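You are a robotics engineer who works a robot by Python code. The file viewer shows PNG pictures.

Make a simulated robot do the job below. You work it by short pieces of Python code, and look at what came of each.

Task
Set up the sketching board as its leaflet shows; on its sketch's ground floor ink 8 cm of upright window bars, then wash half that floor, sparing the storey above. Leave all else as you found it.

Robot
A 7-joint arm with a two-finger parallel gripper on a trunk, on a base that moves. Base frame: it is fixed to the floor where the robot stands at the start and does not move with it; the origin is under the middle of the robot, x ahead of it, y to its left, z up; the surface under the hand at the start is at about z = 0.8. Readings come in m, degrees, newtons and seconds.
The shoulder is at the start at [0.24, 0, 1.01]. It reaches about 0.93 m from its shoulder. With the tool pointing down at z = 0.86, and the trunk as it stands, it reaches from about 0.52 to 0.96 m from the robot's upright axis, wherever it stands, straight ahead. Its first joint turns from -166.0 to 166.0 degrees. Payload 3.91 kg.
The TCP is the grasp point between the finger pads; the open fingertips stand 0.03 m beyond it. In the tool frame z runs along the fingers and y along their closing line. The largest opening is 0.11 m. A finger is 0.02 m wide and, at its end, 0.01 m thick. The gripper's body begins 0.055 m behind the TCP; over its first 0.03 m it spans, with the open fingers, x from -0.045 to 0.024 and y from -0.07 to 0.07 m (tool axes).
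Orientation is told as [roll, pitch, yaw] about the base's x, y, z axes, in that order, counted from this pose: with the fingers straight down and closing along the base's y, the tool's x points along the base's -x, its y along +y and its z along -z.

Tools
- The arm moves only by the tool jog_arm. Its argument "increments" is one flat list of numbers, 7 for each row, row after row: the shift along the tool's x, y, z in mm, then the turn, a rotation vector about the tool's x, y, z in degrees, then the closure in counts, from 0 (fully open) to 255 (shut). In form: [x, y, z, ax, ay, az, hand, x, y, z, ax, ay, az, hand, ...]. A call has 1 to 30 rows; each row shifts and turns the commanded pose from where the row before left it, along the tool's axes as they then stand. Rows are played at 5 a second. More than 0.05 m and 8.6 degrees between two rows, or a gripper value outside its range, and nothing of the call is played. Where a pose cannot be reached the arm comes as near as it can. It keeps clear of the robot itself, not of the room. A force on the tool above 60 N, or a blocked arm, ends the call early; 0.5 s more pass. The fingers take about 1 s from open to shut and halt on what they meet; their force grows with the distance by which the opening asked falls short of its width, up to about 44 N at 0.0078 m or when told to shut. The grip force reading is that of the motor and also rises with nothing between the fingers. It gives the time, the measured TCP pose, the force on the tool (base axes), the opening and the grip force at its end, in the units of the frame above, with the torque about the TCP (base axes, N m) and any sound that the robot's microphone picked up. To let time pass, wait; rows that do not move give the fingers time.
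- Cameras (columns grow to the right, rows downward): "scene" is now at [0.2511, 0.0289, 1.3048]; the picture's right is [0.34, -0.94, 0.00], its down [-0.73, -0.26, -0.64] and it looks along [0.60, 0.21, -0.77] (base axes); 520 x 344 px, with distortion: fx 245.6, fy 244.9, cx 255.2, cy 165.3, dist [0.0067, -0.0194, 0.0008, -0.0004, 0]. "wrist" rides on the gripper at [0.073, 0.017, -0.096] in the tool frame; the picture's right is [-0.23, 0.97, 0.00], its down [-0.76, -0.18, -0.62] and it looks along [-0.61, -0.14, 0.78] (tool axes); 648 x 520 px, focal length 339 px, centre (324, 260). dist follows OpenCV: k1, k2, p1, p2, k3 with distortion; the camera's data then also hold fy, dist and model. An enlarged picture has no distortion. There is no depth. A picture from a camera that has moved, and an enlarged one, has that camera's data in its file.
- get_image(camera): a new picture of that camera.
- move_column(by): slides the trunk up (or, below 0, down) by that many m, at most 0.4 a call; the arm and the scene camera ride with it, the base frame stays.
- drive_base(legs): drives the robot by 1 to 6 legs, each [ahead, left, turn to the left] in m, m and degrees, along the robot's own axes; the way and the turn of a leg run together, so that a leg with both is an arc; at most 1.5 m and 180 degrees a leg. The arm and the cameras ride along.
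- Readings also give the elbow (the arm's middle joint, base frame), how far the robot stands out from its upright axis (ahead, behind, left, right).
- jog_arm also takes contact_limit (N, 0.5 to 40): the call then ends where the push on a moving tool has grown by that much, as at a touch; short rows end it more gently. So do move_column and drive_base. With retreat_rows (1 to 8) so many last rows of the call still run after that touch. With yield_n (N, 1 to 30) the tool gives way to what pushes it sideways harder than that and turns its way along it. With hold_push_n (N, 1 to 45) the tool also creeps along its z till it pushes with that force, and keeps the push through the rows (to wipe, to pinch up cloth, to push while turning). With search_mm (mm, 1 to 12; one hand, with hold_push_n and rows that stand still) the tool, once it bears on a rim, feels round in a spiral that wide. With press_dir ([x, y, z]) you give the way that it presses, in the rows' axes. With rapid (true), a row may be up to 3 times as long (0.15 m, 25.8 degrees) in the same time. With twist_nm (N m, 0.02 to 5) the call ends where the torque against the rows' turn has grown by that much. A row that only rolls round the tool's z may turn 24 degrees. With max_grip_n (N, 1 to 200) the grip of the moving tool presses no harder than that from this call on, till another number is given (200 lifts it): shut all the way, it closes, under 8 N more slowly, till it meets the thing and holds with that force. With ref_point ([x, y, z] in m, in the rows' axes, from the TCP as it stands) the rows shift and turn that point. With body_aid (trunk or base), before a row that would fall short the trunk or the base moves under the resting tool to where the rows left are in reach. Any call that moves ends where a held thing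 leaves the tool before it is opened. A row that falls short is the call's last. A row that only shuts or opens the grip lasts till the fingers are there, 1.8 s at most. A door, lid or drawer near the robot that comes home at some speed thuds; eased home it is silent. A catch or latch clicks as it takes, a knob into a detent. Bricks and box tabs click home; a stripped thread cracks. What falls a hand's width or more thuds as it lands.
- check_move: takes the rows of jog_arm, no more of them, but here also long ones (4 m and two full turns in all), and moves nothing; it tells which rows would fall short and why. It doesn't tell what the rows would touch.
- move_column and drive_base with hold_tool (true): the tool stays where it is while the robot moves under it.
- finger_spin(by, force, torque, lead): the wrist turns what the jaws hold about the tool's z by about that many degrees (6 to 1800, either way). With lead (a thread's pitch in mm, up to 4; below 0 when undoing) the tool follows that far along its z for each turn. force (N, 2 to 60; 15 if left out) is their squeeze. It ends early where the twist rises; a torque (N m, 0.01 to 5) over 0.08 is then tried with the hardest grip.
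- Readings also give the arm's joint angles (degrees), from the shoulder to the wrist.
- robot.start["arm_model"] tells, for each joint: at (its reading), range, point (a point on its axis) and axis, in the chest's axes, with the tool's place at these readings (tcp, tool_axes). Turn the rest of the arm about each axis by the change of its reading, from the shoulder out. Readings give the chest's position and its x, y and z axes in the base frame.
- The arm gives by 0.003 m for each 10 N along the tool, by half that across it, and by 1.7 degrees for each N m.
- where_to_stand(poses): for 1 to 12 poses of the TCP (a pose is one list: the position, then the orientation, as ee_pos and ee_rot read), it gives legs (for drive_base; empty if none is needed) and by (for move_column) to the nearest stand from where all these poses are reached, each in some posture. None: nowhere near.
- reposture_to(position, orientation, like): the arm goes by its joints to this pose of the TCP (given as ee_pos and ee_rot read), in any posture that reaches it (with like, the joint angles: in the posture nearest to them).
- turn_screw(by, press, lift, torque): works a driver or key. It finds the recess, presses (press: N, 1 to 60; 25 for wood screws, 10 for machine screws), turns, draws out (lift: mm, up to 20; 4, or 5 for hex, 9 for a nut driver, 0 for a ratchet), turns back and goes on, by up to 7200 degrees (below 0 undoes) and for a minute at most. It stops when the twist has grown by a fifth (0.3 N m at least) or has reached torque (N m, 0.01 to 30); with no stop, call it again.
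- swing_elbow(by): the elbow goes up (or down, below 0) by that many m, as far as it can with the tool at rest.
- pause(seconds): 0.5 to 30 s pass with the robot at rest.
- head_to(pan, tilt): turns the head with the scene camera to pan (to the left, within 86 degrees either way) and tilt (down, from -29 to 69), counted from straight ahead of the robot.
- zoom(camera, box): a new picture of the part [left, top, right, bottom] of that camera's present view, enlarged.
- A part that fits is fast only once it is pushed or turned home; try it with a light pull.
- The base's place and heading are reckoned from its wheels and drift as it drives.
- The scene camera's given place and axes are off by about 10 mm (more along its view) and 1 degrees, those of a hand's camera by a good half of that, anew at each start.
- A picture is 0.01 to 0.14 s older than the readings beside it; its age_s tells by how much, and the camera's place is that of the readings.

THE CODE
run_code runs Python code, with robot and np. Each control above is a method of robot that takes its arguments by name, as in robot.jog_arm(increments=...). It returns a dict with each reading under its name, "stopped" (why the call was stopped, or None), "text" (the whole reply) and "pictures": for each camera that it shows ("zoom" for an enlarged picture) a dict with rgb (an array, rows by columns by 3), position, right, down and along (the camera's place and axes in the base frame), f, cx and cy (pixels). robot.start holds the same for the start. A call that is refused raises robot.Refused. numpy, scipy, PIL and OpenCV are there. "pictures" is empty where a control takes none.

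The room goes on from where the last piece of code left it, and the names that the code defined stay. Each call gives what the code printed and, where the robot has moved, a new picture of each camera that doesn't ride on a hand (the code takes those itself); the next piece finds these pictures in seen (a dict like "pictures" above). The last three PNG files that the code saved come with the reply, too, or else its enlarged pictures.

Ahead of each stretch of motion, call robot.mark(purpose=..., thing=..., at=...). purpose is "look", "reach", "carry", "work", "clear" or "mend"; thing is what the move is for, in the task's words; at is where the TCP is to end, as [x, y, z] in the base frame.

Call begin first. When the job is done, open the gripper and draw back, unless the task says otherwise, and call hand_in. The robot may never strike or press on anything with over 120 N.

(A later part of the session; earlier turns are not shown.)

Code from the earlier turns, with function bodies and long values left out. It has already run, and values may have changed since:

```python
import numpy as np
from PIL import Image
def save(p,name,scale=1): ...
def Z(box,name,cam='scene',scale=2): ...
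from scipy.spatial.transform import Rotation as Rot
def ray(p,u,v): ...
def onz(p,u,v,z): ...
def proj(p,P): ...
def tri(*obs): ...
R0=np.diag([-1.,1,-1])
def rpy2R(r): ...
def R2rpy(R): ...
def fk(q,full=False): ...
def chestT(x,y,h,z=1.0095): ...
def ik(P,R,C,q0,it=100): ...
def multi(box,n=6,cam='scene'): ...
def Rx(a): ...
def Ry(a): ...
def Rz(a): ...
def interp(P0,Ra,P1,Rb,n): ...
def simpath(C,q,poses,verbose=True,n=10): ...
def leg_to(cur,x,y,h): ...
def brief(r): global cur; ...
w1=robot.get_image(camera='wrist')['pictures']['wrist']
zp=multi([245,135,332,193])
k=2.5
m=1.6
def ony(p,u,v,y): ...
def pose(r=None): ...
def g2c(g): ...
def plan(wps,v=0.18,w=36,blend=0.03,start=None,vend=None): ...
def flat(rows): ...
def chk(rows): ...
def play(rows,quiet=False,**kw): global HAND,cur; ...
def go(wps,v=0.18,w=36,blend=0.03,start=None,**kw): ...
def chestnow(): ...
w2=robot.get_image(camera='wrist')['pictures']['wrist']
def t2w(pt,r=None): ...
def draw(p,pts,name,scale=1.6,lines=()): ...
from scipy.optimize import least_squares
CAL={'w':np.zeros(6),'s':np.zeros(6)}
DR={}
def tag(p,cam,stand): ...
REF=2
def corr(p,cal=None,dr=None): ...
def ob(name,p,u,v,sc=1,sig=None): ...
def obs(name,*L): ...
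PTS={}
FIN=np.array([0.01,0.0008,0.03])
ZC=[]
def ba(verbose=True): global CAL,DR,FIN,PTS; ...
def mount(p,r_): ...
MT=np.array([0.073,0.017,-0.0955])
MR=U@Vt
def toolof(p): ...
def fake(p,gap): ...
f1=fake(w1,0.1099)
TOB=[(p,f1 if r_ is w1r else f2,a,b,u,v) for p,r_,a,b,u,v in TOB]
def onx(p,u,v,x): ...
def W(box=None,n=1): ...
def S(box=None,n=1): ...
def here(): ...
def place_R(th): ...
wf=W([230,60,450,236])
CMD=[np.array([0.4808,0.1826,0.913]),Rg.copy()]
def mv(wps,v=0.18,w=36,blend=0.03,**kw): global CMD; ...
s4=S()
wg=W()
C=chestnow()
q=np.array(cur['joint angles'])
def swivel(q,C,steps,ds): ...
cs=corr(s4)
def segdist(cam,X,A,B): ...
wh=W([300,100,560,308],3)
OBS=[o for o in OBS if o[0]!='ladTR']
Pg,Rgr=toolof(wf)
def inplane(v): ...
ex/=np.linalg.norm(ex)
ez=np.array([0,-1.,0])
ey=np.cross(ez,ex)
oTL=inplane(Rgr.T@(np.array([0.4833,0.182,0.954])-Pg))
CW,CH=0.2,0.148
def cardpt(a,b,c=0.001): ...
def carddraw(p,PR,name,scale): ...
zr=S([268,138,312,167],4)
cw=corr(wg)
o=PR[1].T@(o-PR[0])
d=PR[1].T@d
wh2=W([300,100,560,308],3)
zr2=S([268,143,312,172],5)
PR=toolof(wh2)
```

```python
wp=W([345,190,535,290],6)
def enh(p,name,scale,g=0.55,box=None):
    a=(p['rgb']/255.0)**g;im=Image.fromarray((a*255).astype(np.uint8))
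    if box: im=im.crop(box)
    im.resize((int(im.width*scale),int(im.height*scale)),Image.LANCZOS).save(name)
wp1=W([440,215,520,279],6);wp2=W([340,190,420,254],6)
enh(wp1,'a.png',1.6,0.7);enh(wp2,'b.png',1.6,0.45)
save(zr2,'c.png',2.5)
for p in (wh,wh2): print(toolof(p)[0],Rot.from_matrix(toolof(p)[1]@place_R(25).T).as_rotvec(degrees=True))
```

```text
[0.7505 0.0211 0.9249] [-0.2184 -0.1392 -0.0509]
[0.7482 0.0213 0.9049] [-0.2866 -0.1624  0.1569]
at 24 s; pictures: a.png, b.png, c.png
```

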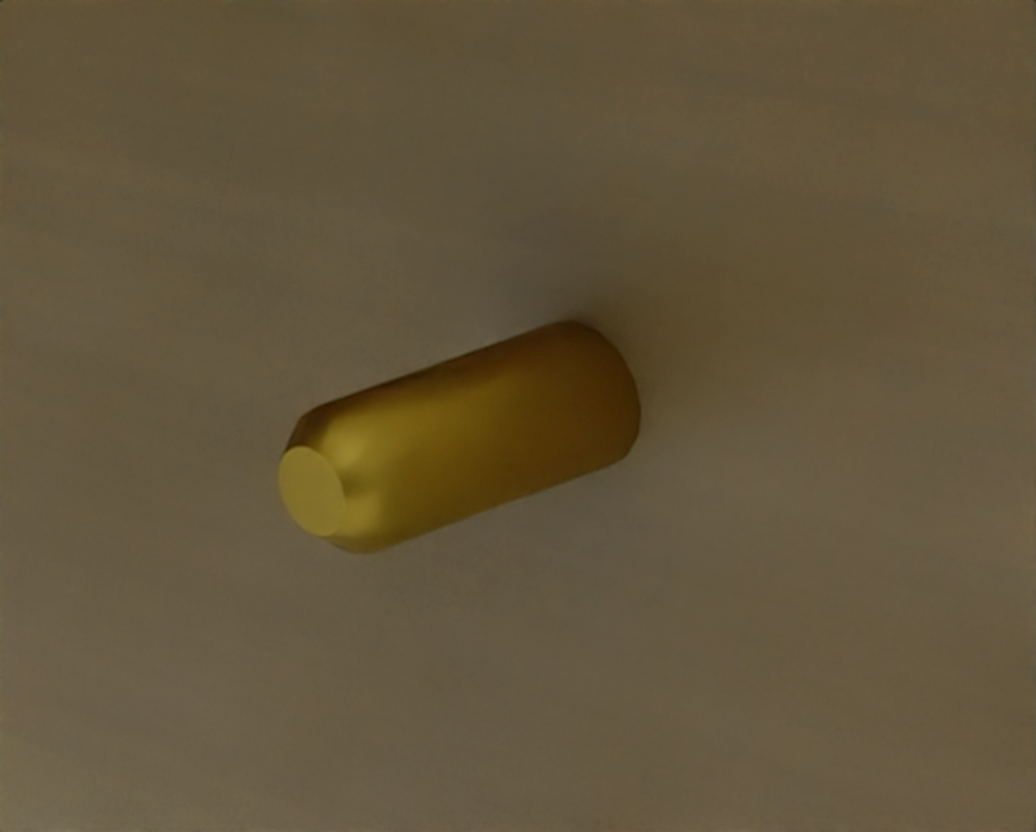

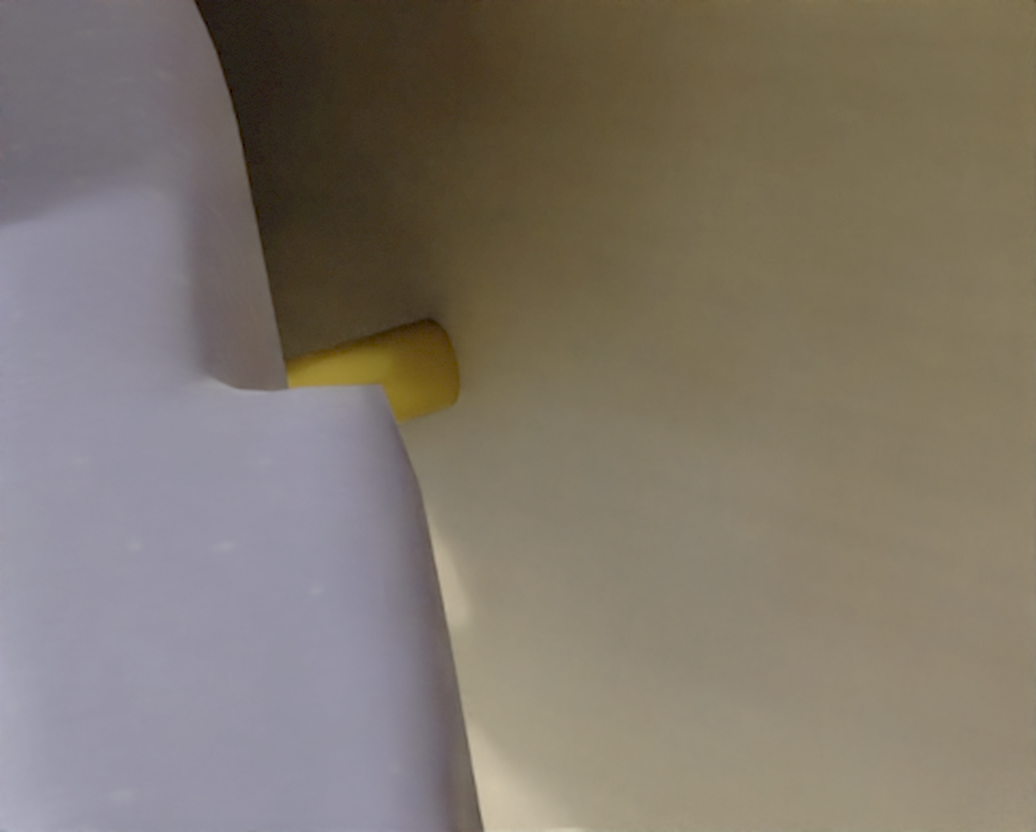

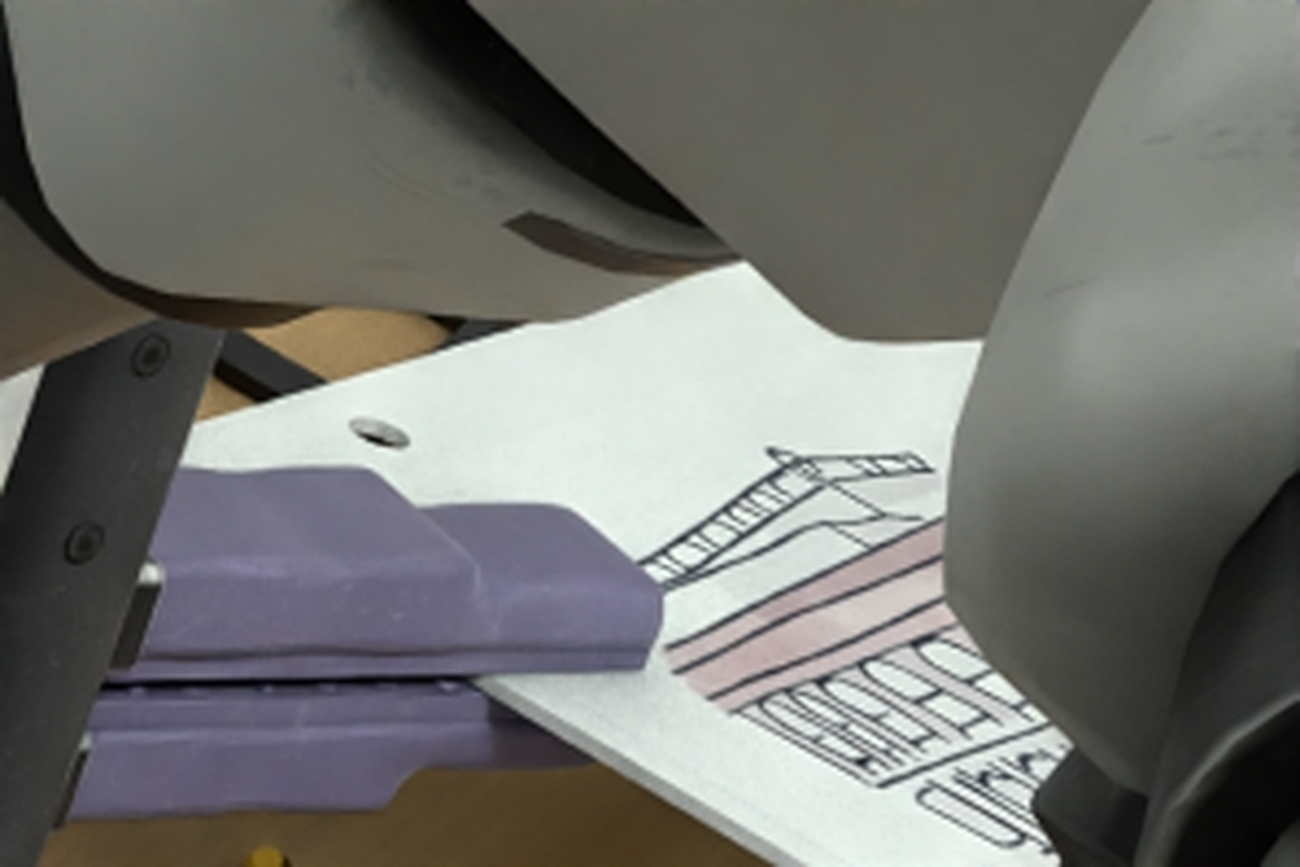

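```python
PN={}
def key(p): return (p['cam'],)+tuple(np.round(p['position'],4))
def corr(p,cal=None,dr=None,pn=None):
    cal=cal or CAL; dr=DR if dr is None else dr; pn=PN if pn is None else pn
    c=cal[p['cam']];R=np.array([p['right'],p['down'],p['along']]).T
    U,_,Vt=np.linalg.svd(R);R=U@Vt;pos=np.array(p['position'])
    if key(p) in pn:
        n=pn[key(p)];Q=Rot.from_rotvec(n[3:]).as_matrix()
        c0=pos-R@MR.T@MT if p['cam']=='w' else pos
        pos=c0+Q@(pos-c0)+n[:3];R=Q@R
    pos=pos+R@c[:3];R=R@Rot.from_rotvec(c[3:]).as_matrix()
    if p['stand'] in dr:
        d=dr[p['stand']];Q=Rot.from_rotvec([0,0,d[2]]).as_matrix();c0=np.array([0.8,0,0]);pos=Q@(pos-c0)+c0+[d[0],d[1],0];R=Q@R
    q=dict(p);q.update(position=pos,right=R[:,0],down=R[:,1],along=R[:,2]);return q
def truetool(p,pn=None):
    pn=PN if pn is None else pn;P_,R_=toolof(p)
    if key(p) in pn: n=pn[key(p)];return P_+n[:3],Rot.from_rotvec(n[3:]).as_matrix()@R_
    return P_,R_
TOB2=[(p,(w1 if r_ is f1 else w2),r_['finger_gap'],a,b,u,v) for p,r_,a,b,u,v in TOB]
EXTRA=[];XP=np.zeros(0)
def ba(verbose=True,extra_keys=()):
    global CAL,DR,PTS,FIN,PN,XP
    names=sorted({o[0] for o in OBS});stands=sorted({o[1]['stand'] for o in OBS}-{REF});keys=sorted({key(o[1]) for o in OBS}|set(extra_keys))
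    for n in names:
        if n not in PTS: PTS[n]=tri(*[(corr(o[1]),o[2],o[3]) for o in OBS if o[0]==n])[0]
    x0=np.r_[CAL['w'],CAL['s'],FIN,np.array([DR.get(s,np.zeros(3)) for s in stands]).ravel(),np.array([PN.get(s,np.zeros(6)) for s in keys]).ravel(),np.array([PTS[n] for n in names]).ravel(),XP]
    def un(x):
        i=15+3*len(stands);i2=i+6*len(keys);return {'w':x[:6],'s':x[6:12]},x[12:15],{s:x[15+3*j:18+3*j] for j,s in enumerate(stands)},{s:x[i+6*j:i+6+6*j] for j,s in enumerate(keys)},{n:x[i2+3*j:i2+3+3*j] for j,n in enumerate(names)},x[i2+3*len(names):]
    def res(x,show=False):
        cal,fin,dr,pn,pts,xp=un(x);cache={};o=[]
        def C(p):
            if id(p) not in cache: cache[id(p)]=corr(p,cal,dr,pn)
            return cache[id(p)]
        for n,p,u,v,s in OBS:
            e=proj(C(p),pts[n])-[u,v];sg=s*np.hypot(0.7,0.0006*p['f']);o+=list(e/sg)
            if show and np.linalg.norm(e/sg)>2: print(n,p['cam'],p['stand'],round(p['f']),e.round(1))
        for p,pw,gap,sx,sy,u,v in TOB2:
            P_,R_=truetool(pw,pn);X=P_+R_@[sx*fin[0],sy*(gap/2+fin[1]),fin[2]];e=proj(corr(p,cal,{},pn),X)-[u,v];sg=np.hypot(0.7,(0.0015 if p['cam']=='w' else 0.0006)*p['f']);o+=list(e/sg)
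            if show and np.linalg.norm(e/sg)>2: print('tool',p['cam'],sx,sy,e.round(1))
        o+=list(cal['w']/np.r_[[0.005]*3,[0.01]*3])+list(cal['s']/np.r_[[0.01]*3,[0.017]*3])+list((fin-[0.01,0.0008,0.03])/[0.001,0.0005,0.001])
        for s in stands:o+=list(dr[s]/[0.03,0.03,0.03])
        for s in keys:o+=list(pn[s]/(np.r_[[0.0007]*3,[0.002]*3] if s[0]=='w' else np.r_[[0.0004]*3,[0.0004]*3]))
        for f_ in ZC:o+=list(np.atleast_1d(f_(pts)))
        for f_ in EXTRA:
            e=np.atleast_1d(f_(pts,xp,C,pn));o+=list(e)
            if show: print('extra',e.round(1))
        return np.array(o)
    sol=least_squares(res,x0,loss='soft_l1',x_scale=0.01,max_nfev=25);CAL,FIN,DR,pn,pts,XP=un(sol.x);PN.update(pn);PTS.update(pts)
    res(sol.x,verbose);sd=np.sqrt(np.diag(np.linalg.inv(sol.jac.T@sol.jac)))
    for c,i in (('w',0),('s',6)):print(c,CAL[c][:3]*1000,np.degrees(CAL[c][3:]),'sd',sd[i:i+3]*1000,np.degrees(sd[i+3:i+6]))
    print(FIN,DR,'cost',sol.cost,len(sol.fun),XP)
obs('pin1top',(wp1,312,491,m),(zr2,266,854,k));obs('pin1base',(wp1,592,391,m));obs('pin2base',(wp2,439,363,m))
obs('hmTL',(wg,304,438,m));obs('hmTR',(wg,219,192,m))
ZC=[lambda p:np.r_[(p['pin1top']-p['pin1base'])[:2],(p['pin2top']-p['pin2base'])[:2],p['pin1top'][2]-p['pin2top'][2],p['pin1base'][2]-p['pin2base'][2],p['cardTL'][2]-p['cardTR'][2],p['cardBL'][2]-p['cardBR'][2],p['cardTL'][0]-p['cardBL'][0],p['cardTR'][0]-p['cardBR'][0]]/0.0002]
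def linepx(c,A,B,u,v):
    a,b=proj(c,A),proj(c,B);d=(b-a)/np.linalg.norm(b-a);return d[0]*(v-a[1])-d[1]*(u-a[0])
def cpt(xp,a,b,c):
    Q=Rot.from_rotvec(xp[3:6]).as_matrix();return oTL+xp[:3]+Q@(a*ex-b*ey+c*ez)
def card_res(pts,xp,C,pn):
    o=list(xp[:6]/[0.003,0.0003,0.003,0.003,0.02,0.003]);ha,hb=0.04+xp[6],0.012+xp[7];o+=[xp[6]/0.0005,xp[7]/0.001]
    Pg,Rg_=truetool(wf,pn)
    for n,(a,b) in (('cardTL',(0,0)),('cardTR',(0.2,0)),('hole1',(ha,hb))):
        e=Pg+Rg_@cpt(xp,a,b,0.001)-pts[n];o+=[e[0]/0.0006,e[2]/0.0006]
    P_,R_=truetool(wh2,pn);T=lambda a,b,c=0.001:P_+R_@cpt(xp,a,b,c)
    c=C(zr2);o+=list((proj(c,T(ha,hb))-[379.5/k,433/k])/1.2)
    for u,v in ((197,422),(440,349)):o.append(linepx(c,T(0,0),T(0.2,0),u/k,v/k)/1.2)
    for u,v in ((490,679),(810,864)):o.append(linepx(c,T(0,0),T(0,0.148),u/k,v/k)/1.5)
    return o
XP=np.zeros(8);EXTRA=[card_res]
ba(True,[key(wf)])
def report():
    P_,R_=truetool(wh2);print('tool',P_,Rot.from_matrix(R_@place_R(25).T).as_rotvec(degrees=True))
    for a,b in [(0.2,0),(0.2,CH),(0.04+XP[6],0.012+XP[7]),(0.16-XP[6],0.012+XP[7])]:print(round(a,4),b,P_+R_@cpt(XP,a,b,-0.001))
    for n in ('pin1top','pin1base','pin2top','pin2base'):print(n,PTS[n])
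report()
```

```text
redcap w 1 339 [-2.6  0.2]
cuprim w 1 339 [0.1 1.5]
saucer s 2 1286 [-0.6  3. ]
cardTL s 2 1286 [2.2 2.1]
cardBR w 1 339 [1.3 0.9]
or2 w 2 1000 [-3.9 -0. ]
gold2 w 2 339 [ 1.9 -0.1]
pin1base w 2 846 [-2.   0.6]
hmTL w 2 339 [2.2 1. ]
extra [ 0.2 -0.2  0.4  0.2 -0.  -0.2  0.3 -1.1 -0.3  0.2  0.9  0.2 -0.4 -0.1  0.1  0.2  0.2 -0.1  0.4 -0.6]
w [-1.3537  1.1758  5.3305] [-0.324  -0.3739  0.1889] sd [0.3312 0.5554 0.7122] [0.1018 0.117  0.1013]
s [0.6066 1.7444 8.6356] [0.2881 0.1374 0.5597] sd [1.6699 1.7095 1.7538] [0.1283 0.1318 0.1037]
[0.0095 0.0008 0.0294] {1: array([-0.0025, -0.0003, -0.0013])} cost 58.445754561154615 310 [ 0.0007 -0.0001  0.0012  0.0005 -0.0001 -0.0006  0.0001 -0.0011]
tool [0.7487 0.0205 0.9053] [-0.3236 -0.1937  0.1068]
0.2 0 [0.9322 0.0599 0.8192]
0.2 0.148 [ 0.9324 -0.0881  0.8202]
0.0401 0.010866875221646118 [0.7871 0.0493 0.8863]
0.1599 0.010866875221646118 [0.8958 0.0491 0.8361]
pin1top [0.7733 0.0495 0.8305]
pin1base [0.7732 0.0495 0.8173]
pin2top [0.8929 0.0493 0.8304]
pin2base [0.8929 0.0493 0.8174]
at 24 s; pictures: none, as the robot has not moved
```

```python
r=mv([(CMD[0]+[-0.0012,0.0002,-0.0018],)],v=0.02,blend=0.01)
P_rel=CMD[0].copy(); slope=np.array([np.cos(np.radians(25)),0,-np.sin(np.radians(25))])
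def relpos(g): return P_rel+slope*0.2*(1-np.sqrt(1-((g/2-0.001)/0.2)**2))
def rows_to(poses):
    """poses: list of (P,R,closure), one row each, from CMD"""
    global CMD
    rows=[];p0,r0=CMD
    for p,R,h in poses:
        R=r0 if R is None else R
        rows.append(list(1000*r0.T@(np.array(p)-p0))+list(np.degrees(Rot.from_matrix(r0.T@R).as_rotvec()))+[h]);p0,r0=np.array(p),R
    CMD=[p0,r0];return rows
gs=np.linspace(0.008,0.088,11)
r=play(rows_to([(relpos(max(g-0.008,0.002)),None,g2c(g)) for g in gs]+[(relpos(gs[-1]),None,g2c(gs[-1]))]))
wi=W(); save(wi,'w.png',1.6)
wj=W([330,170,490,298],4); enh(wj,'b.png',1.6,0.8)
zr3=S([262,140,322,180],4); save(zr3,'a.png',2.5)
```

```text
t 24.6 stop None | pos [0.7473, 0.0212, 0.9054] rot [-66.6, 8.6, 71.9] F [-0.4, -0.3, -0.9] M [0.03, 0.06, 0.03] gap 0.001 grip 44.1 
   q [16.6, 105.0, -132.9, 98.7, -124.7, 97.8, -134.6] elbow [0.6105, -0.1752, 1.2271] chest [0.2012, -0.3661, 1.159]
   >> joints allow a turn about the tool's z of: [320.0, -40.0]
t 28.0 stop None | pos [0.7523, 0.0194, 0.9027] rot [-66.5, 8.6, 71.8] F [-0.9, -1.1, 0.0] M [-0.01, 0.01, -0.01] gap 0.0881 grip 0.2 
   q [16.6, 104.8, -133.3, 98.0, -125.0, 97.2, -134.8] elbow [0.6118, -0.1731, 1.2276] chest [0.2012, -0.3661, 1.159]
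   >> joints allow a turn about the tool's z of: [330.0, -40.0]
at 28 s; pictures: scene, w.png, b.png, a.png
```

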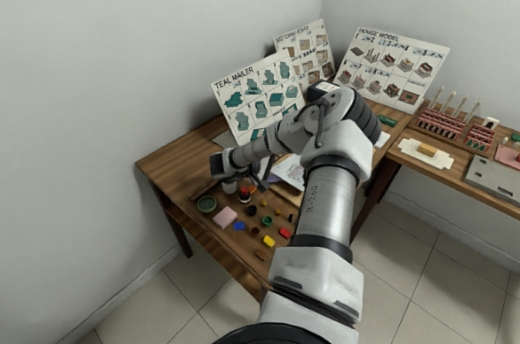

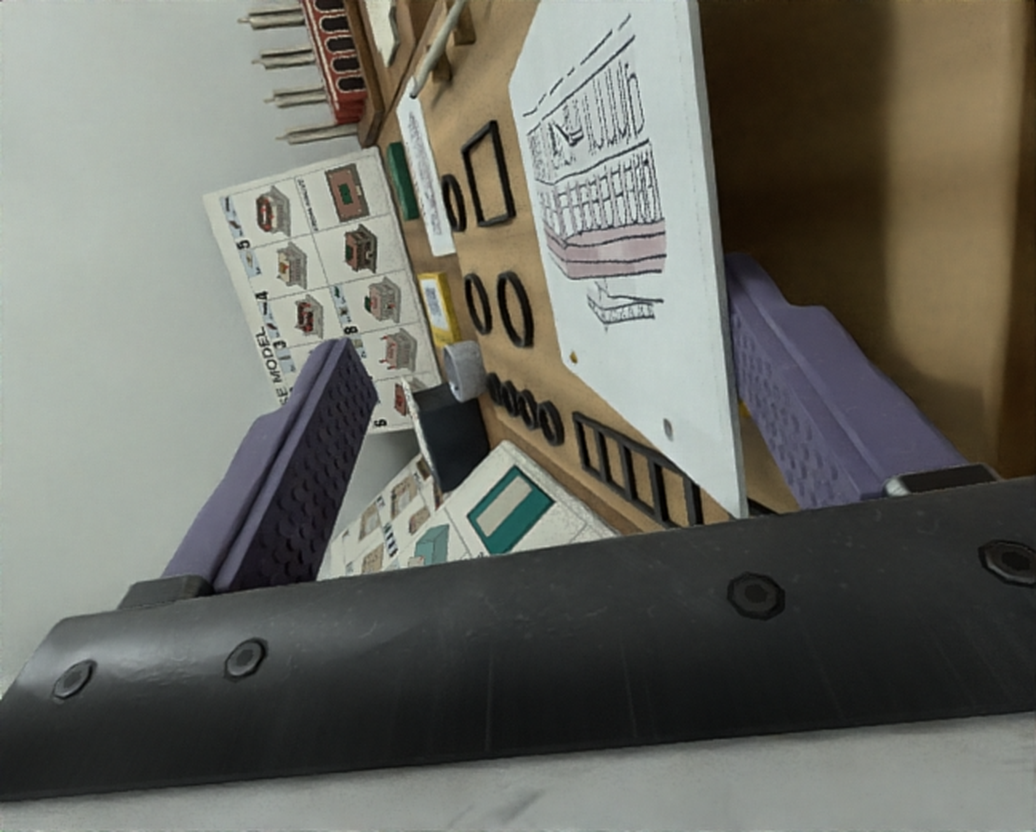

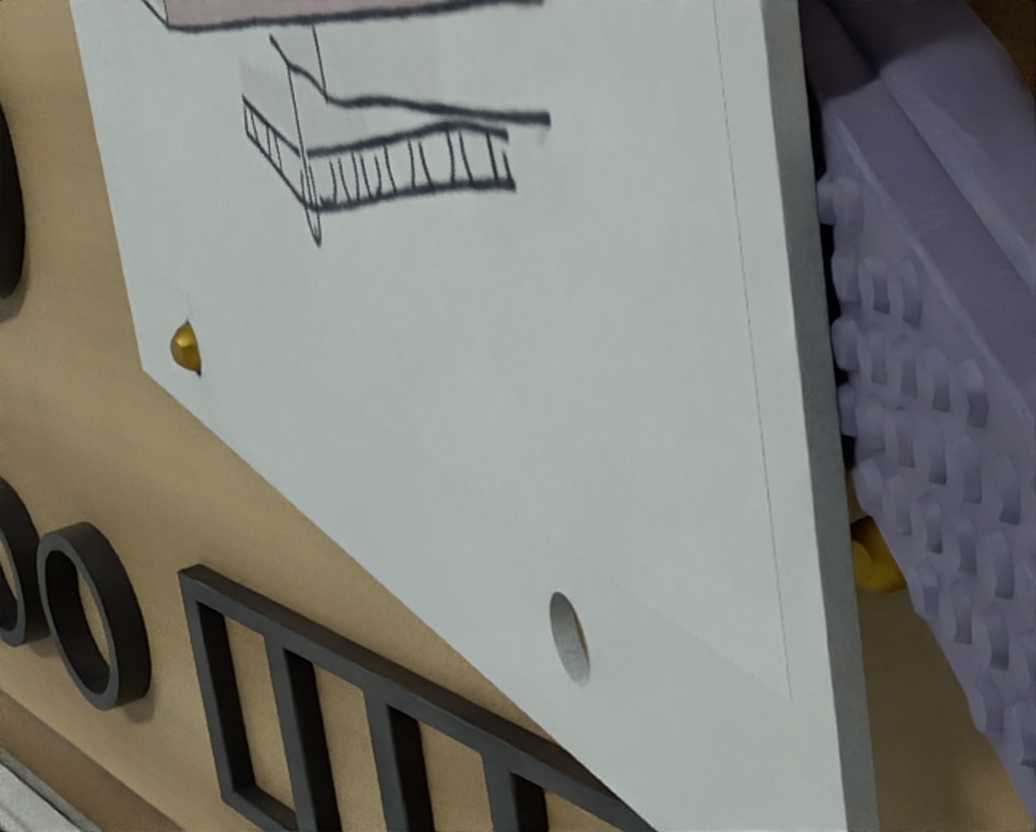

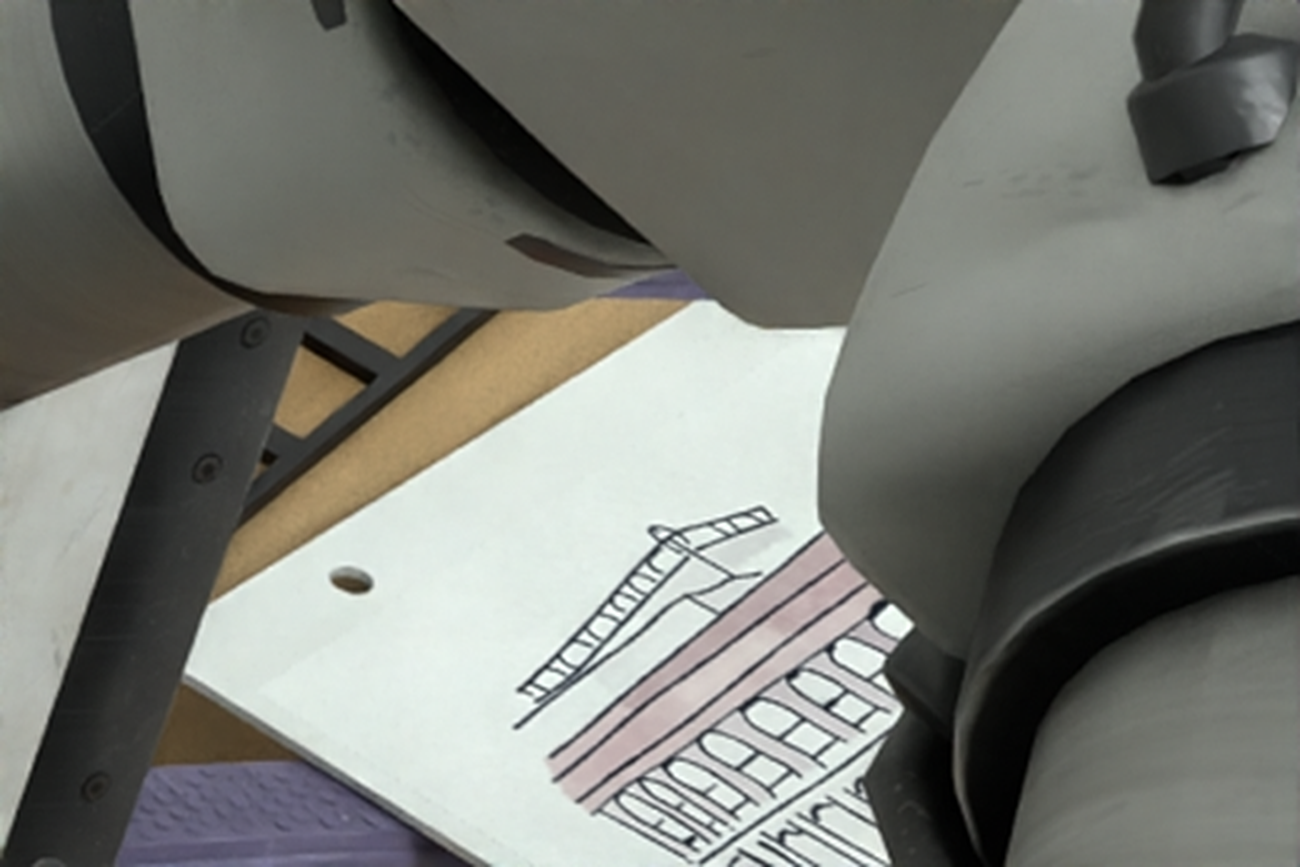

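```python
def fixpose(obsl,st=0.0008,sr=0.0022):
    """refine one picture's pose noise from known points: list of (p,u,v,X)"""
    kk=key(obsl[0][0])
    def f(n):
        o=[]
        for p,u,v,X in obsl:o+=list((proj(corr(p,pn={kk:n}),X)-[u,v])/np.hypot(0.7,0.0008*p['f']))
        return np.r_[o,n/np.r_[[st]*3,[sr]*3]]
    s=least_squares(f,np.zeros(6),x_scale=0.001);PN[kk]=s.x;print('pose fix',s.x[:3]*1000,np.degrees(s.x[3:]),'res',s.fun[:-6].round(1))
fixpose([(wj,176/m,347/m,PTS['pin2top']),(wj,179/m,571/m,PTS['ladBR']),(wj,888/m,555/m,PTS['pin1base'])][:2])
print(tri((corr(zr3),352/k,580/k),(corr(wj),571/m,638/m)))
print(truetool(wj)[0])
```

```text
pose fix [-0.1682  0.755  -0.315 ] [0.0106 0.0261 0.0206] res [ 0.3  0.8 -0.1 -0.7]
(array([0.7759, 0.0486, 0.8541]), [0.0002, 0.0002])
[0.7527 0.0206 0.9014]
at 28 s; pictures: none, as the robot has not moved
```

```python
ZB=0.8174
Pn,Rn=truetool(wj)
def lowest_tip(P_,R_,g): return min((P_+R_@[sx*0.01,g/2+0.0115,0.03])[2] for sx in(-1,1))
Pl=Pn+slope*0.003; print('tip height at full opening',lowest_tip(Pl,Rn,0.11)-ZB)
Pl=Pl-[0,0,lowest_tip(Pl,Rn,0.11)-ZB-0.002]; print(Pl)
def boxdist(P_,R_,X,lo,hi):
    q=R_.T@(X-P_);return np.linalg.norm(np.maximum(0,np.maximum(np.array(lo)-q,q-np.array(hi))))
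cap=[PTS['redcap']+[0.012*np.cos(t),0.012*np.sin(t),0] for t in np.linspace(0,6.3,16)]
cup=[PTS['cuprim']+[0.027*np.cos(t),0.027*np.sin(t),0] for t in np.linspace(0,6.3,16)]
org=[PTS['or1'],PTS['or2'],PTS['or1']-[0.03,0,0],PTS['or2']-[0.03,0,0],PTS['gold1']]
for dx in (0,-0.02,-0.03,-0.04):
    P_=Pl+[dx,0,0]
    print(dx,'tip x',[(P_+Rn@[sx*0.01,0.055,0.03]).round(4) for sx in(-1,1)],[round(min(min(boxdist(P_,Rn,X,[-0.045,-0.06,-0.115],[0.024,0.06,-0.055]),boxdist(P_,Rn,X,[-0.015,0,-0.085],[0.015,0.075,-0.03])) for X in L),4) for L in (cap,cup,org)])
```

```text
tip height at full opening 0.009114047666115455
[0.7554 0.0206 0.893 ]
0 tip x [array([0.7609, 0.0196, 0.8298]), array([0.7547, 0.0008, 0.8327])] [np.float64(0.0171), np.float64(0.0221), np.float64(0.0249)]
-0.02 tip x [array([0.7409, 0.0196, 0.8298]), array([0.7347, 0.0008, 0.8327])] [np.float64(0.002), np.float64(0.0172), np.float64(0.0226)]
-0.03 tip x [array([0.7309, 0.0196, 0.8298]), array([0.7247, 0.0008, 0.8327])] [np.float64(0.0), np.float64(0.0152), np.float64(0.0245)]
-0.04 tip x [array([0.7209, 0.0196, 0.8298]), array([0.7147, 0.0008, 0.8327])] [np.float64(0.0), np.float64(0.0147), np.float64(0.0219)]
at 28 s; pictures: none, as the robot has not moved
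```

```python
OFF=CMD[0]-Pn; print(OFF)
tipL=np.array([-0.01,0.055+0.0115,0.03])
tip0=Pl+Rn@tipL; print(tip0)
def wd_pose(dx,th,dy=0,dz=0):
    R_=Ry(th-25)@Rn; return tip0+[dx,dy,dz]-R_@tipL,R_
for dx,th in ((-0.008,28),(-0.016,32),(-0.024,35),(-0.034,38)):
    P_,R_=wd_pose(dx,th);print(dx,th,(P_+R_@[-0.01,0.055,0.03]),[round(min(min(boxdist(P_,R_,X,[-0.045,-0.06,-0.115],[0.024,0.06,-0.055]),boxdist(P_,R_,X,[-0.015,0,-0.085],[0.015,0.075,-0.03])) for X in L),4) for L in (cap,cup,org)])
Rcmd=CMD[1].copy()
def wd_cmd(dx,th,dy=0,dz=0):
    return wd_pose(dx,th,dy,dz)[0]+OFF,Ry(th-25)@Rcmd
r=mv([(*wd_cmd(0,25,0.0003),0.0),(*wd_cmd(-0.018,31,0.0003),0.0)],v=0.02,w=10,blend=0.02,contact_limit=4)
wj2=W([370,170,530,298],4); enh(wj2,'b.png',1.6,0.8)
zr4=S([262,145,322,185],4); save(zr4,'a.png',2.5)
```

```text
[-0.0007 -0.0018  0.0003]
[0.756  0.0196 0.8194]
-0.008 28 [0.7534 0.0196 0.8296] [np.float64(0.013), np.float64(0.0255), np.float64(0.0262)]
-0.016 32 [0.7461 0.0196 0.8292] [np.float64(0.0105), np.float64(0.03), np.float64(0.0279)]
-0.024 35 [0.7386 0.0196 0.8288] [np.float64(0.0105), np.float64(0.032), np.float64(0.0292)]
-0.034 38 [0.7291 0.0196 0.8285] [np.float64(0.0098), np.float64(0.0329), np.float64(0.0325)]
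t 29.8 stop None | pos [0.7449, 0.0199, 0.8944] rot [-60.5, 10.4, 72.7] F [-0.9, -0.8, -1.0] M [0.02, -0.03, -0.03] gap 0.1084 grip 0.3 
   q [18.0, 104.8, -131.3, 98.4, -121.6, 94.4, -138.0] elbow [0.6123, -0.1811, 1.2273] chest [0.2012, -0.3661, 1.159]
   >> joints allow a turn about the tool's z of: [330.0, -40.0]
at 30 s; pictures: scene, b.png, a.png
```

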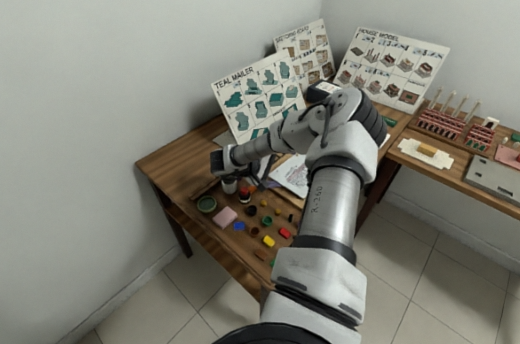

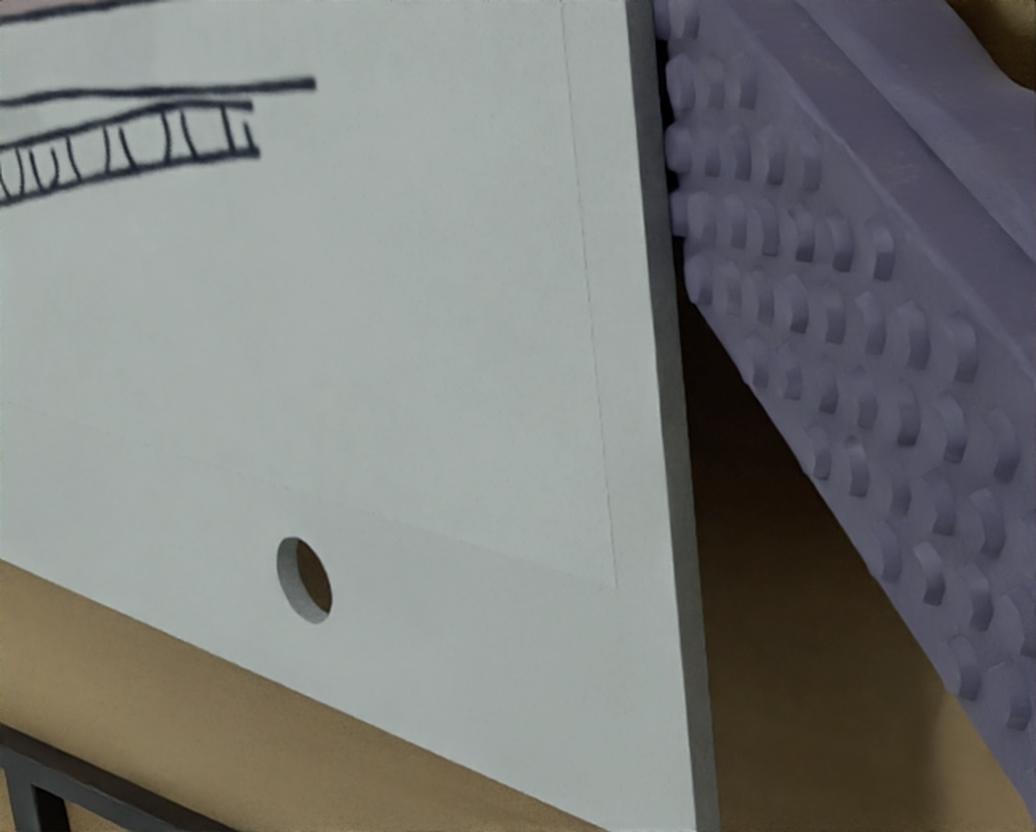

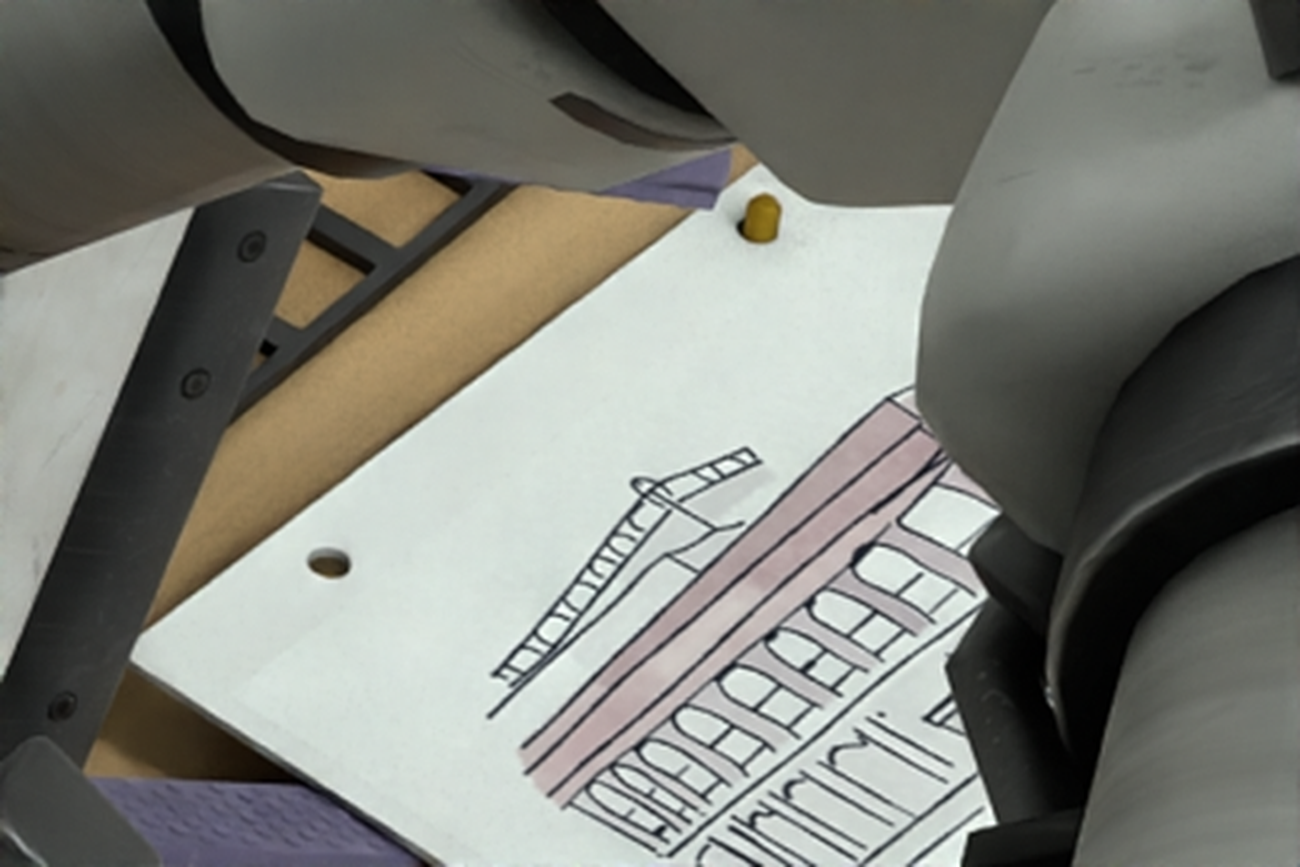

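```python
wj3=W([300,170,460,298],4); enh(wj3,'b.png',1.6,0.8)
print(proj(corr(wj3),PTS['pin2top'])*m,proj(corr(wj3),PTS['ladBR'])*m,proj(corr(zr4),PTS['pin2top'])*k,proj(corr(zr4),PTS['pin1top'])*k)
print(tri((corr(zr4),329/k,563/k),(corr(wj2),304/m,580/m)),truetool(wj2)[0],CMD[0]-OFF)
```

```text
[153.8224 381.9999] [161.4821 600.2243] [764.2208 199.9904] [325.8542 579.9941]
(array([0.7722, 0.049 , 0.8363]), [0.0006, 0.0006]) [0.744  0.0211 0.894 ] [0.7451 0.0209 0.8927]
at 30 s; pictures: b.png
```

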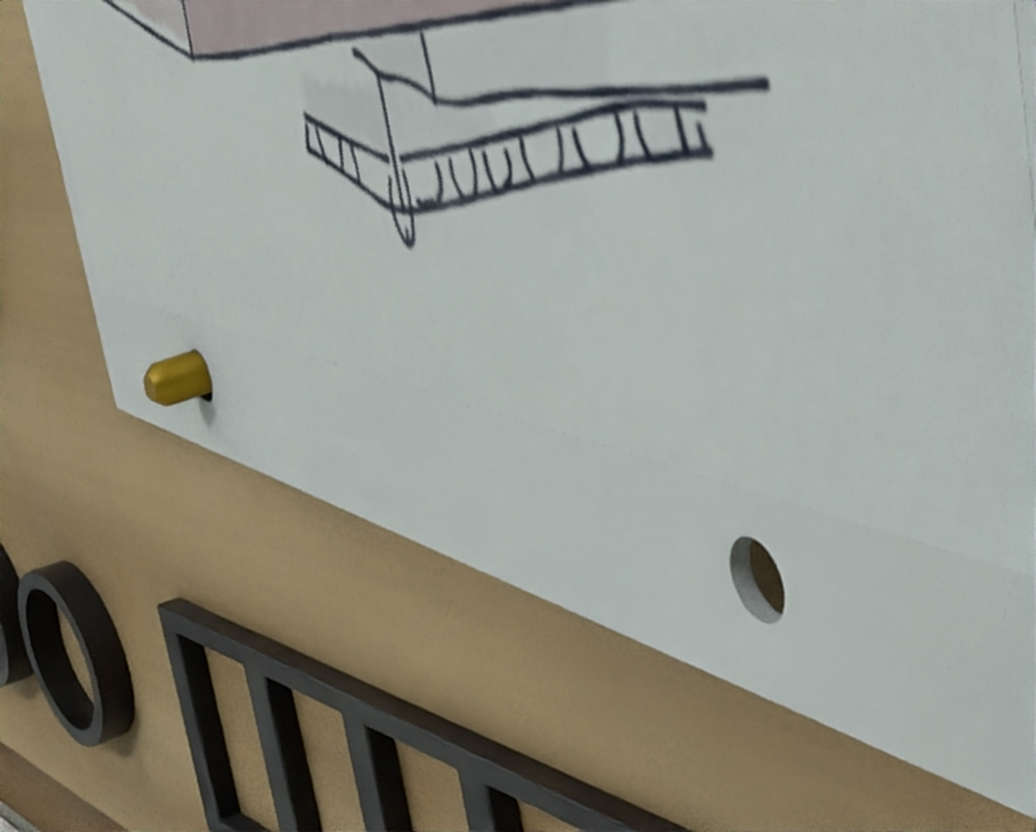

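```python
robot.mark(purpose='clear',thing='sketch card',at=list(wd_cmd(-0.036,38)[0]))
r=mv([(*wd_cmd(-0.025,34,0.0006,-0.0012),0.0),(*wd_cmd(-0.036,38,0.0006,-0.001),0.0)],v=0.015,w=10,blend=0.02,contact_limit=4)
wj4=W([280,150,540,358],3); enh(wj4,'b.png',1.6,0.8)
zr5=S([255,140,335,194],3); save(zr5,'a.png',2.5)
```

```text
t 31.1 stop None | pos [0.7358, 0.0204, 0.8922] rot [-53.8, 12.3, 74.3] F [-0.3, -0.3, -0.1] M [0.02, 0.04, 0.02] gap 0.1084 grip 0.0 
   q [19.9, 105.3, -128.5, 99.0, -117.2, 91.5, -142.3] elbow [0.6202, -0.1941, 1.2331] chest [0.2012, -0.3661, 1.159]
   >> joints allow a turn about the tool's z of: [330.0, -30.0]
at 31 s; pictures: scene, b.png, a.png
```

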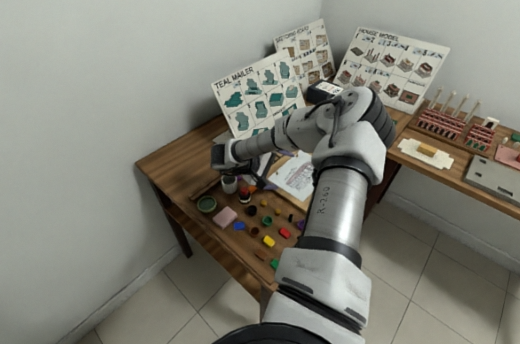

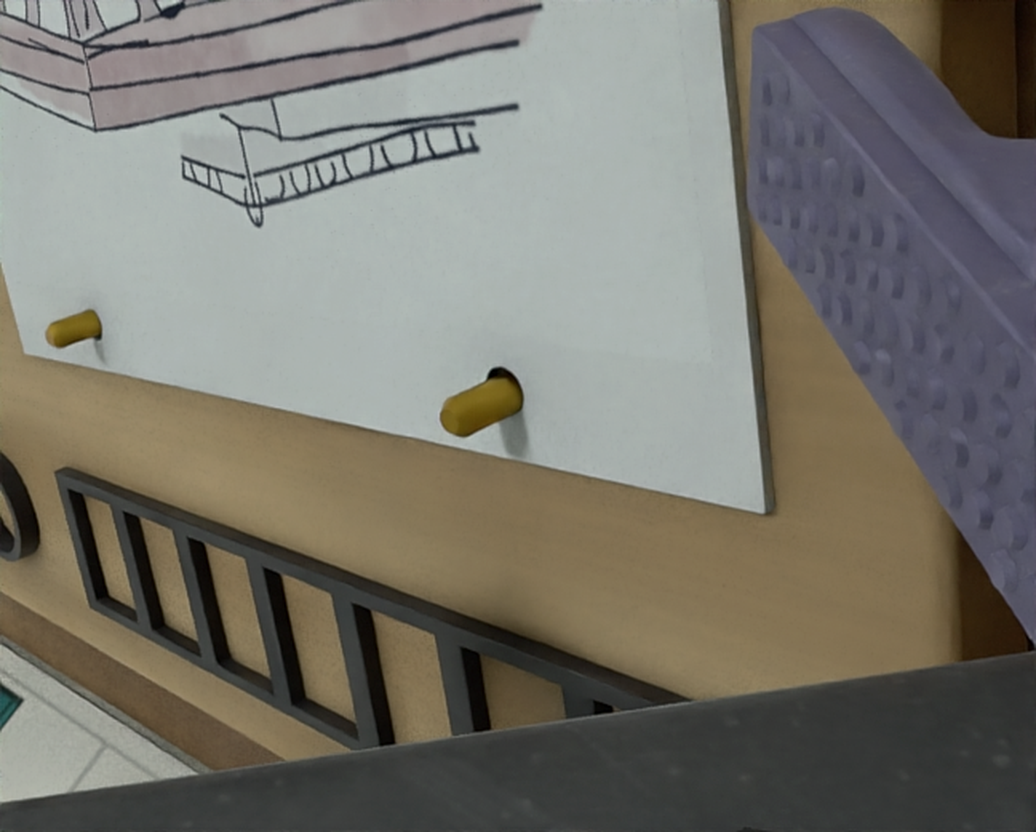

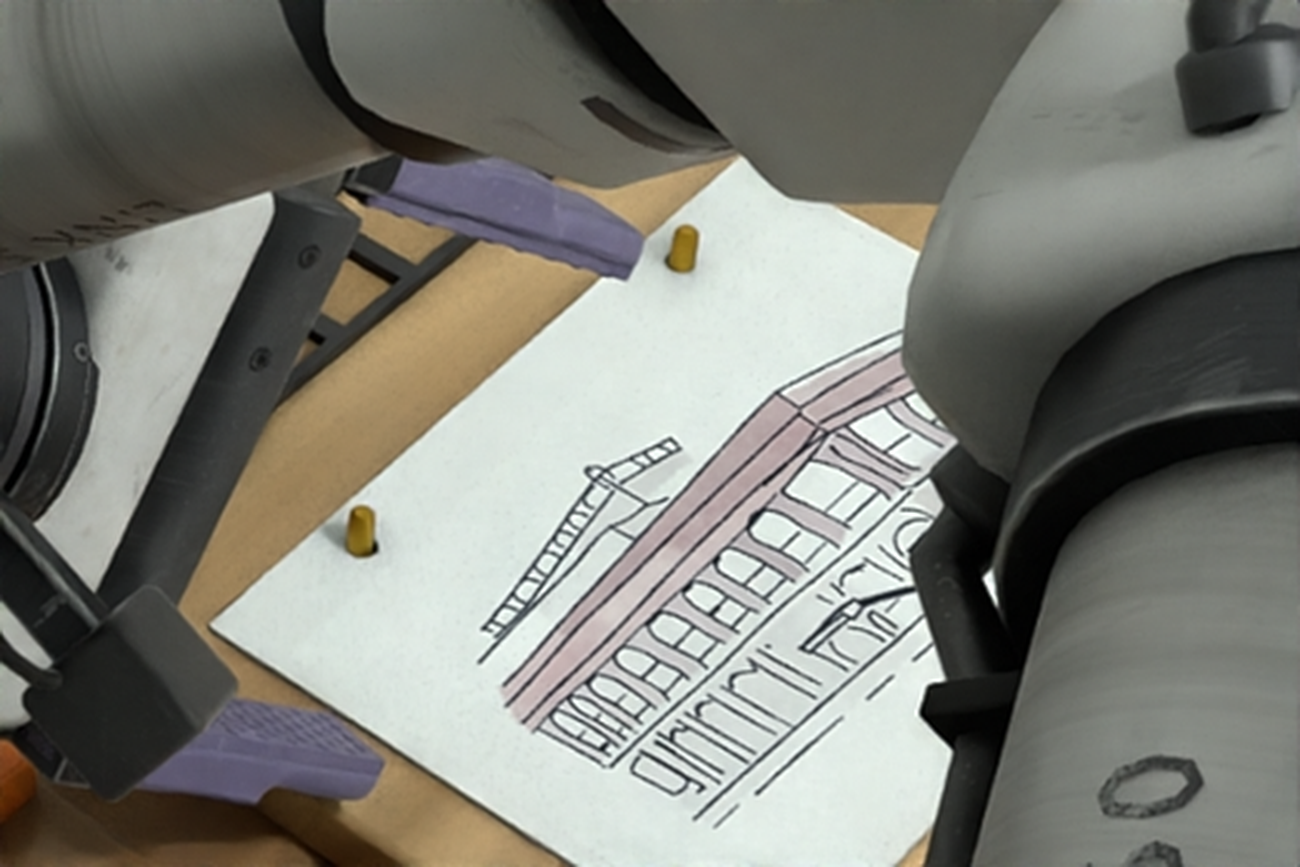

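```python
def Rd(yaw): return Rz(yaw)@R0
wps=[(CMD[0]+[-0.005,0,0.06],Ry(8)@CMD[1]),([0.62,0.0,1.0],Rd(-15),g2c(0.05))]
chk(plan(wps,start=CMD))
robot.mark(purpose='reach',thing='brass cap',at=[0.70,0.03,1.0])
r=mv(wps,v=0.15)
w5=W(); s5=S()
L=leg_to(r['robot x, y, heading'],0.76,-0.66,90); print(L)
r=robot.drive_base(legs=[L]); brief(r); print(r['robot x, y, heading'])
STAND=3
r=robot.head_to(pan=-5,tilt=52); brief(r)
s6=S(); save(s6,'s.png',2); w6=W(); save(w6,'w.png',1.6)
```

```text
18 rows: every row is in reach
t 35.8 stop None | pos [0.6195, 0.0022, 1.0003] rot [-0.2, 0.1, -15.1] F [1.1, -0.7, 0.7] M [0.0, -0.01, 0.04] gap 0.0499 grip 0.1 
   q [48.2, 106.6, -93.8, 112.0, -75.7, 80.5, -68.2] elbow [0.6289, -0.3564, 1.257] chest [0.2011, -0.3651, 1.1554]
   >> joints allow a turn about the tool's z of: [240.0, -100.0]
[0.12641265146988745, -0.7264687994128123, 55.1]
t 41.7 stop None | pos [0.6854, 0.0386, 1.0017] rot [-0.1, 0.2, 40.1] F [0.9, 0.3, 0.4] M [0.02, 0.02, -0.01] gap 0.0499 grip 0.0 
   q [48.3, 106.6, -93.8, 112.0, -75.7, 80.5, -68.3] elbow [0.9821, -0.1623, 1.2561] chest [0.7481, -0.5168, 1.1555]
   >> cut short: leg 1
[0.7482, -0.6569, 89.9]
t 42.8 stop None | pos [0.6851, 0.0385, 1.0017] rot [-0.1, 0.2, 40.1] F [-0.2, -0.3, -0.1] M [-0.03, 0.0, -0.04] gap 0.0499 grip 0.0 
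   q [48.3, 106.6, -93.8, 112.0, -75.7, 80.5, -68.3] elbow [0.9821, -0.1623, 1.2561] chest [0.7477, -0.5169, 1.1555]
at 43 s; pictures: scene, s.png, w.png
```

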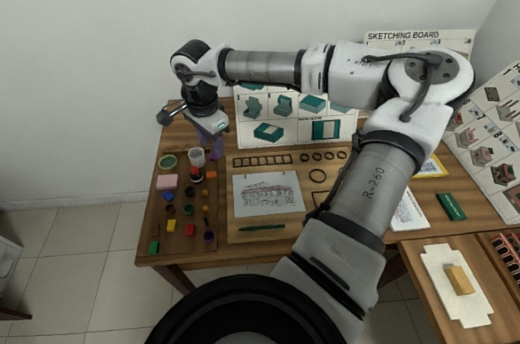

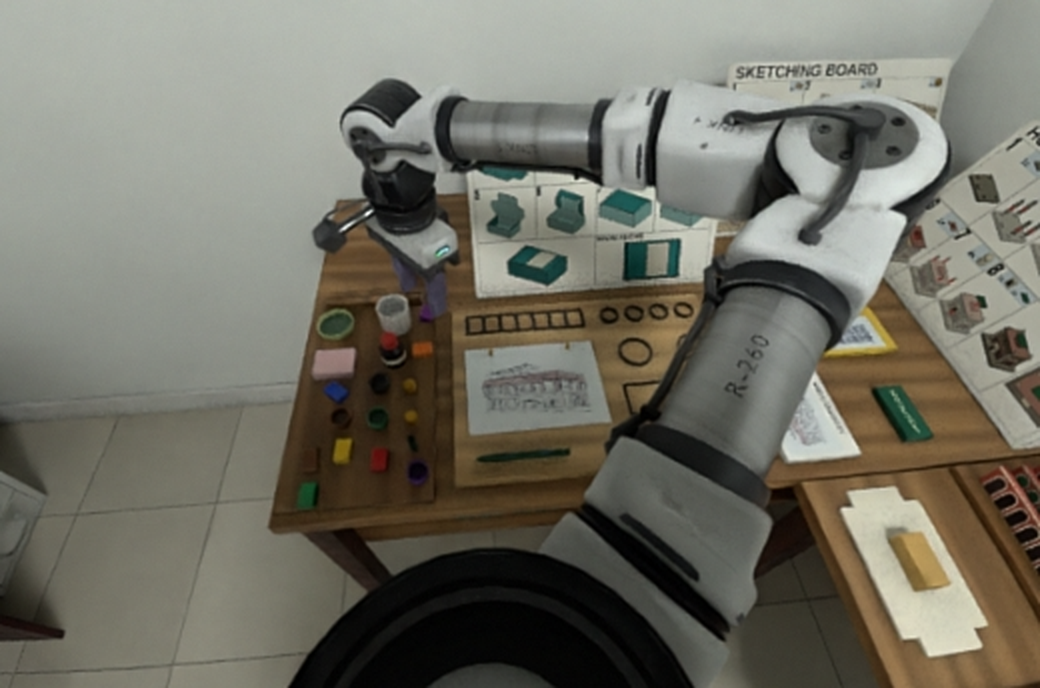

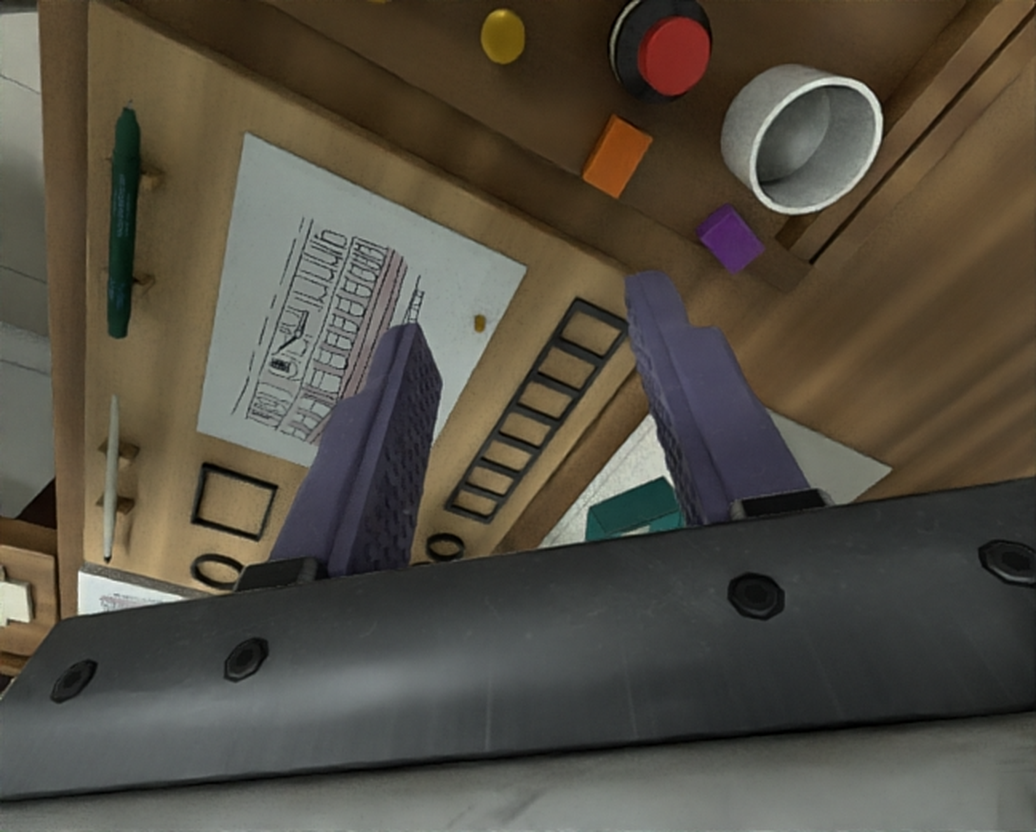

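```python
t1=S([140,138,240,205],4); save(t1,'a.png',2.5)
t2=S([130,196,230,263],4); save(t2,'b.png',2.5)
t3=S([222,142,352,229],4); save(t3,'c.png',2.5)
```

```text
at 43 s; pictures: a.png, b.png, c.png
```

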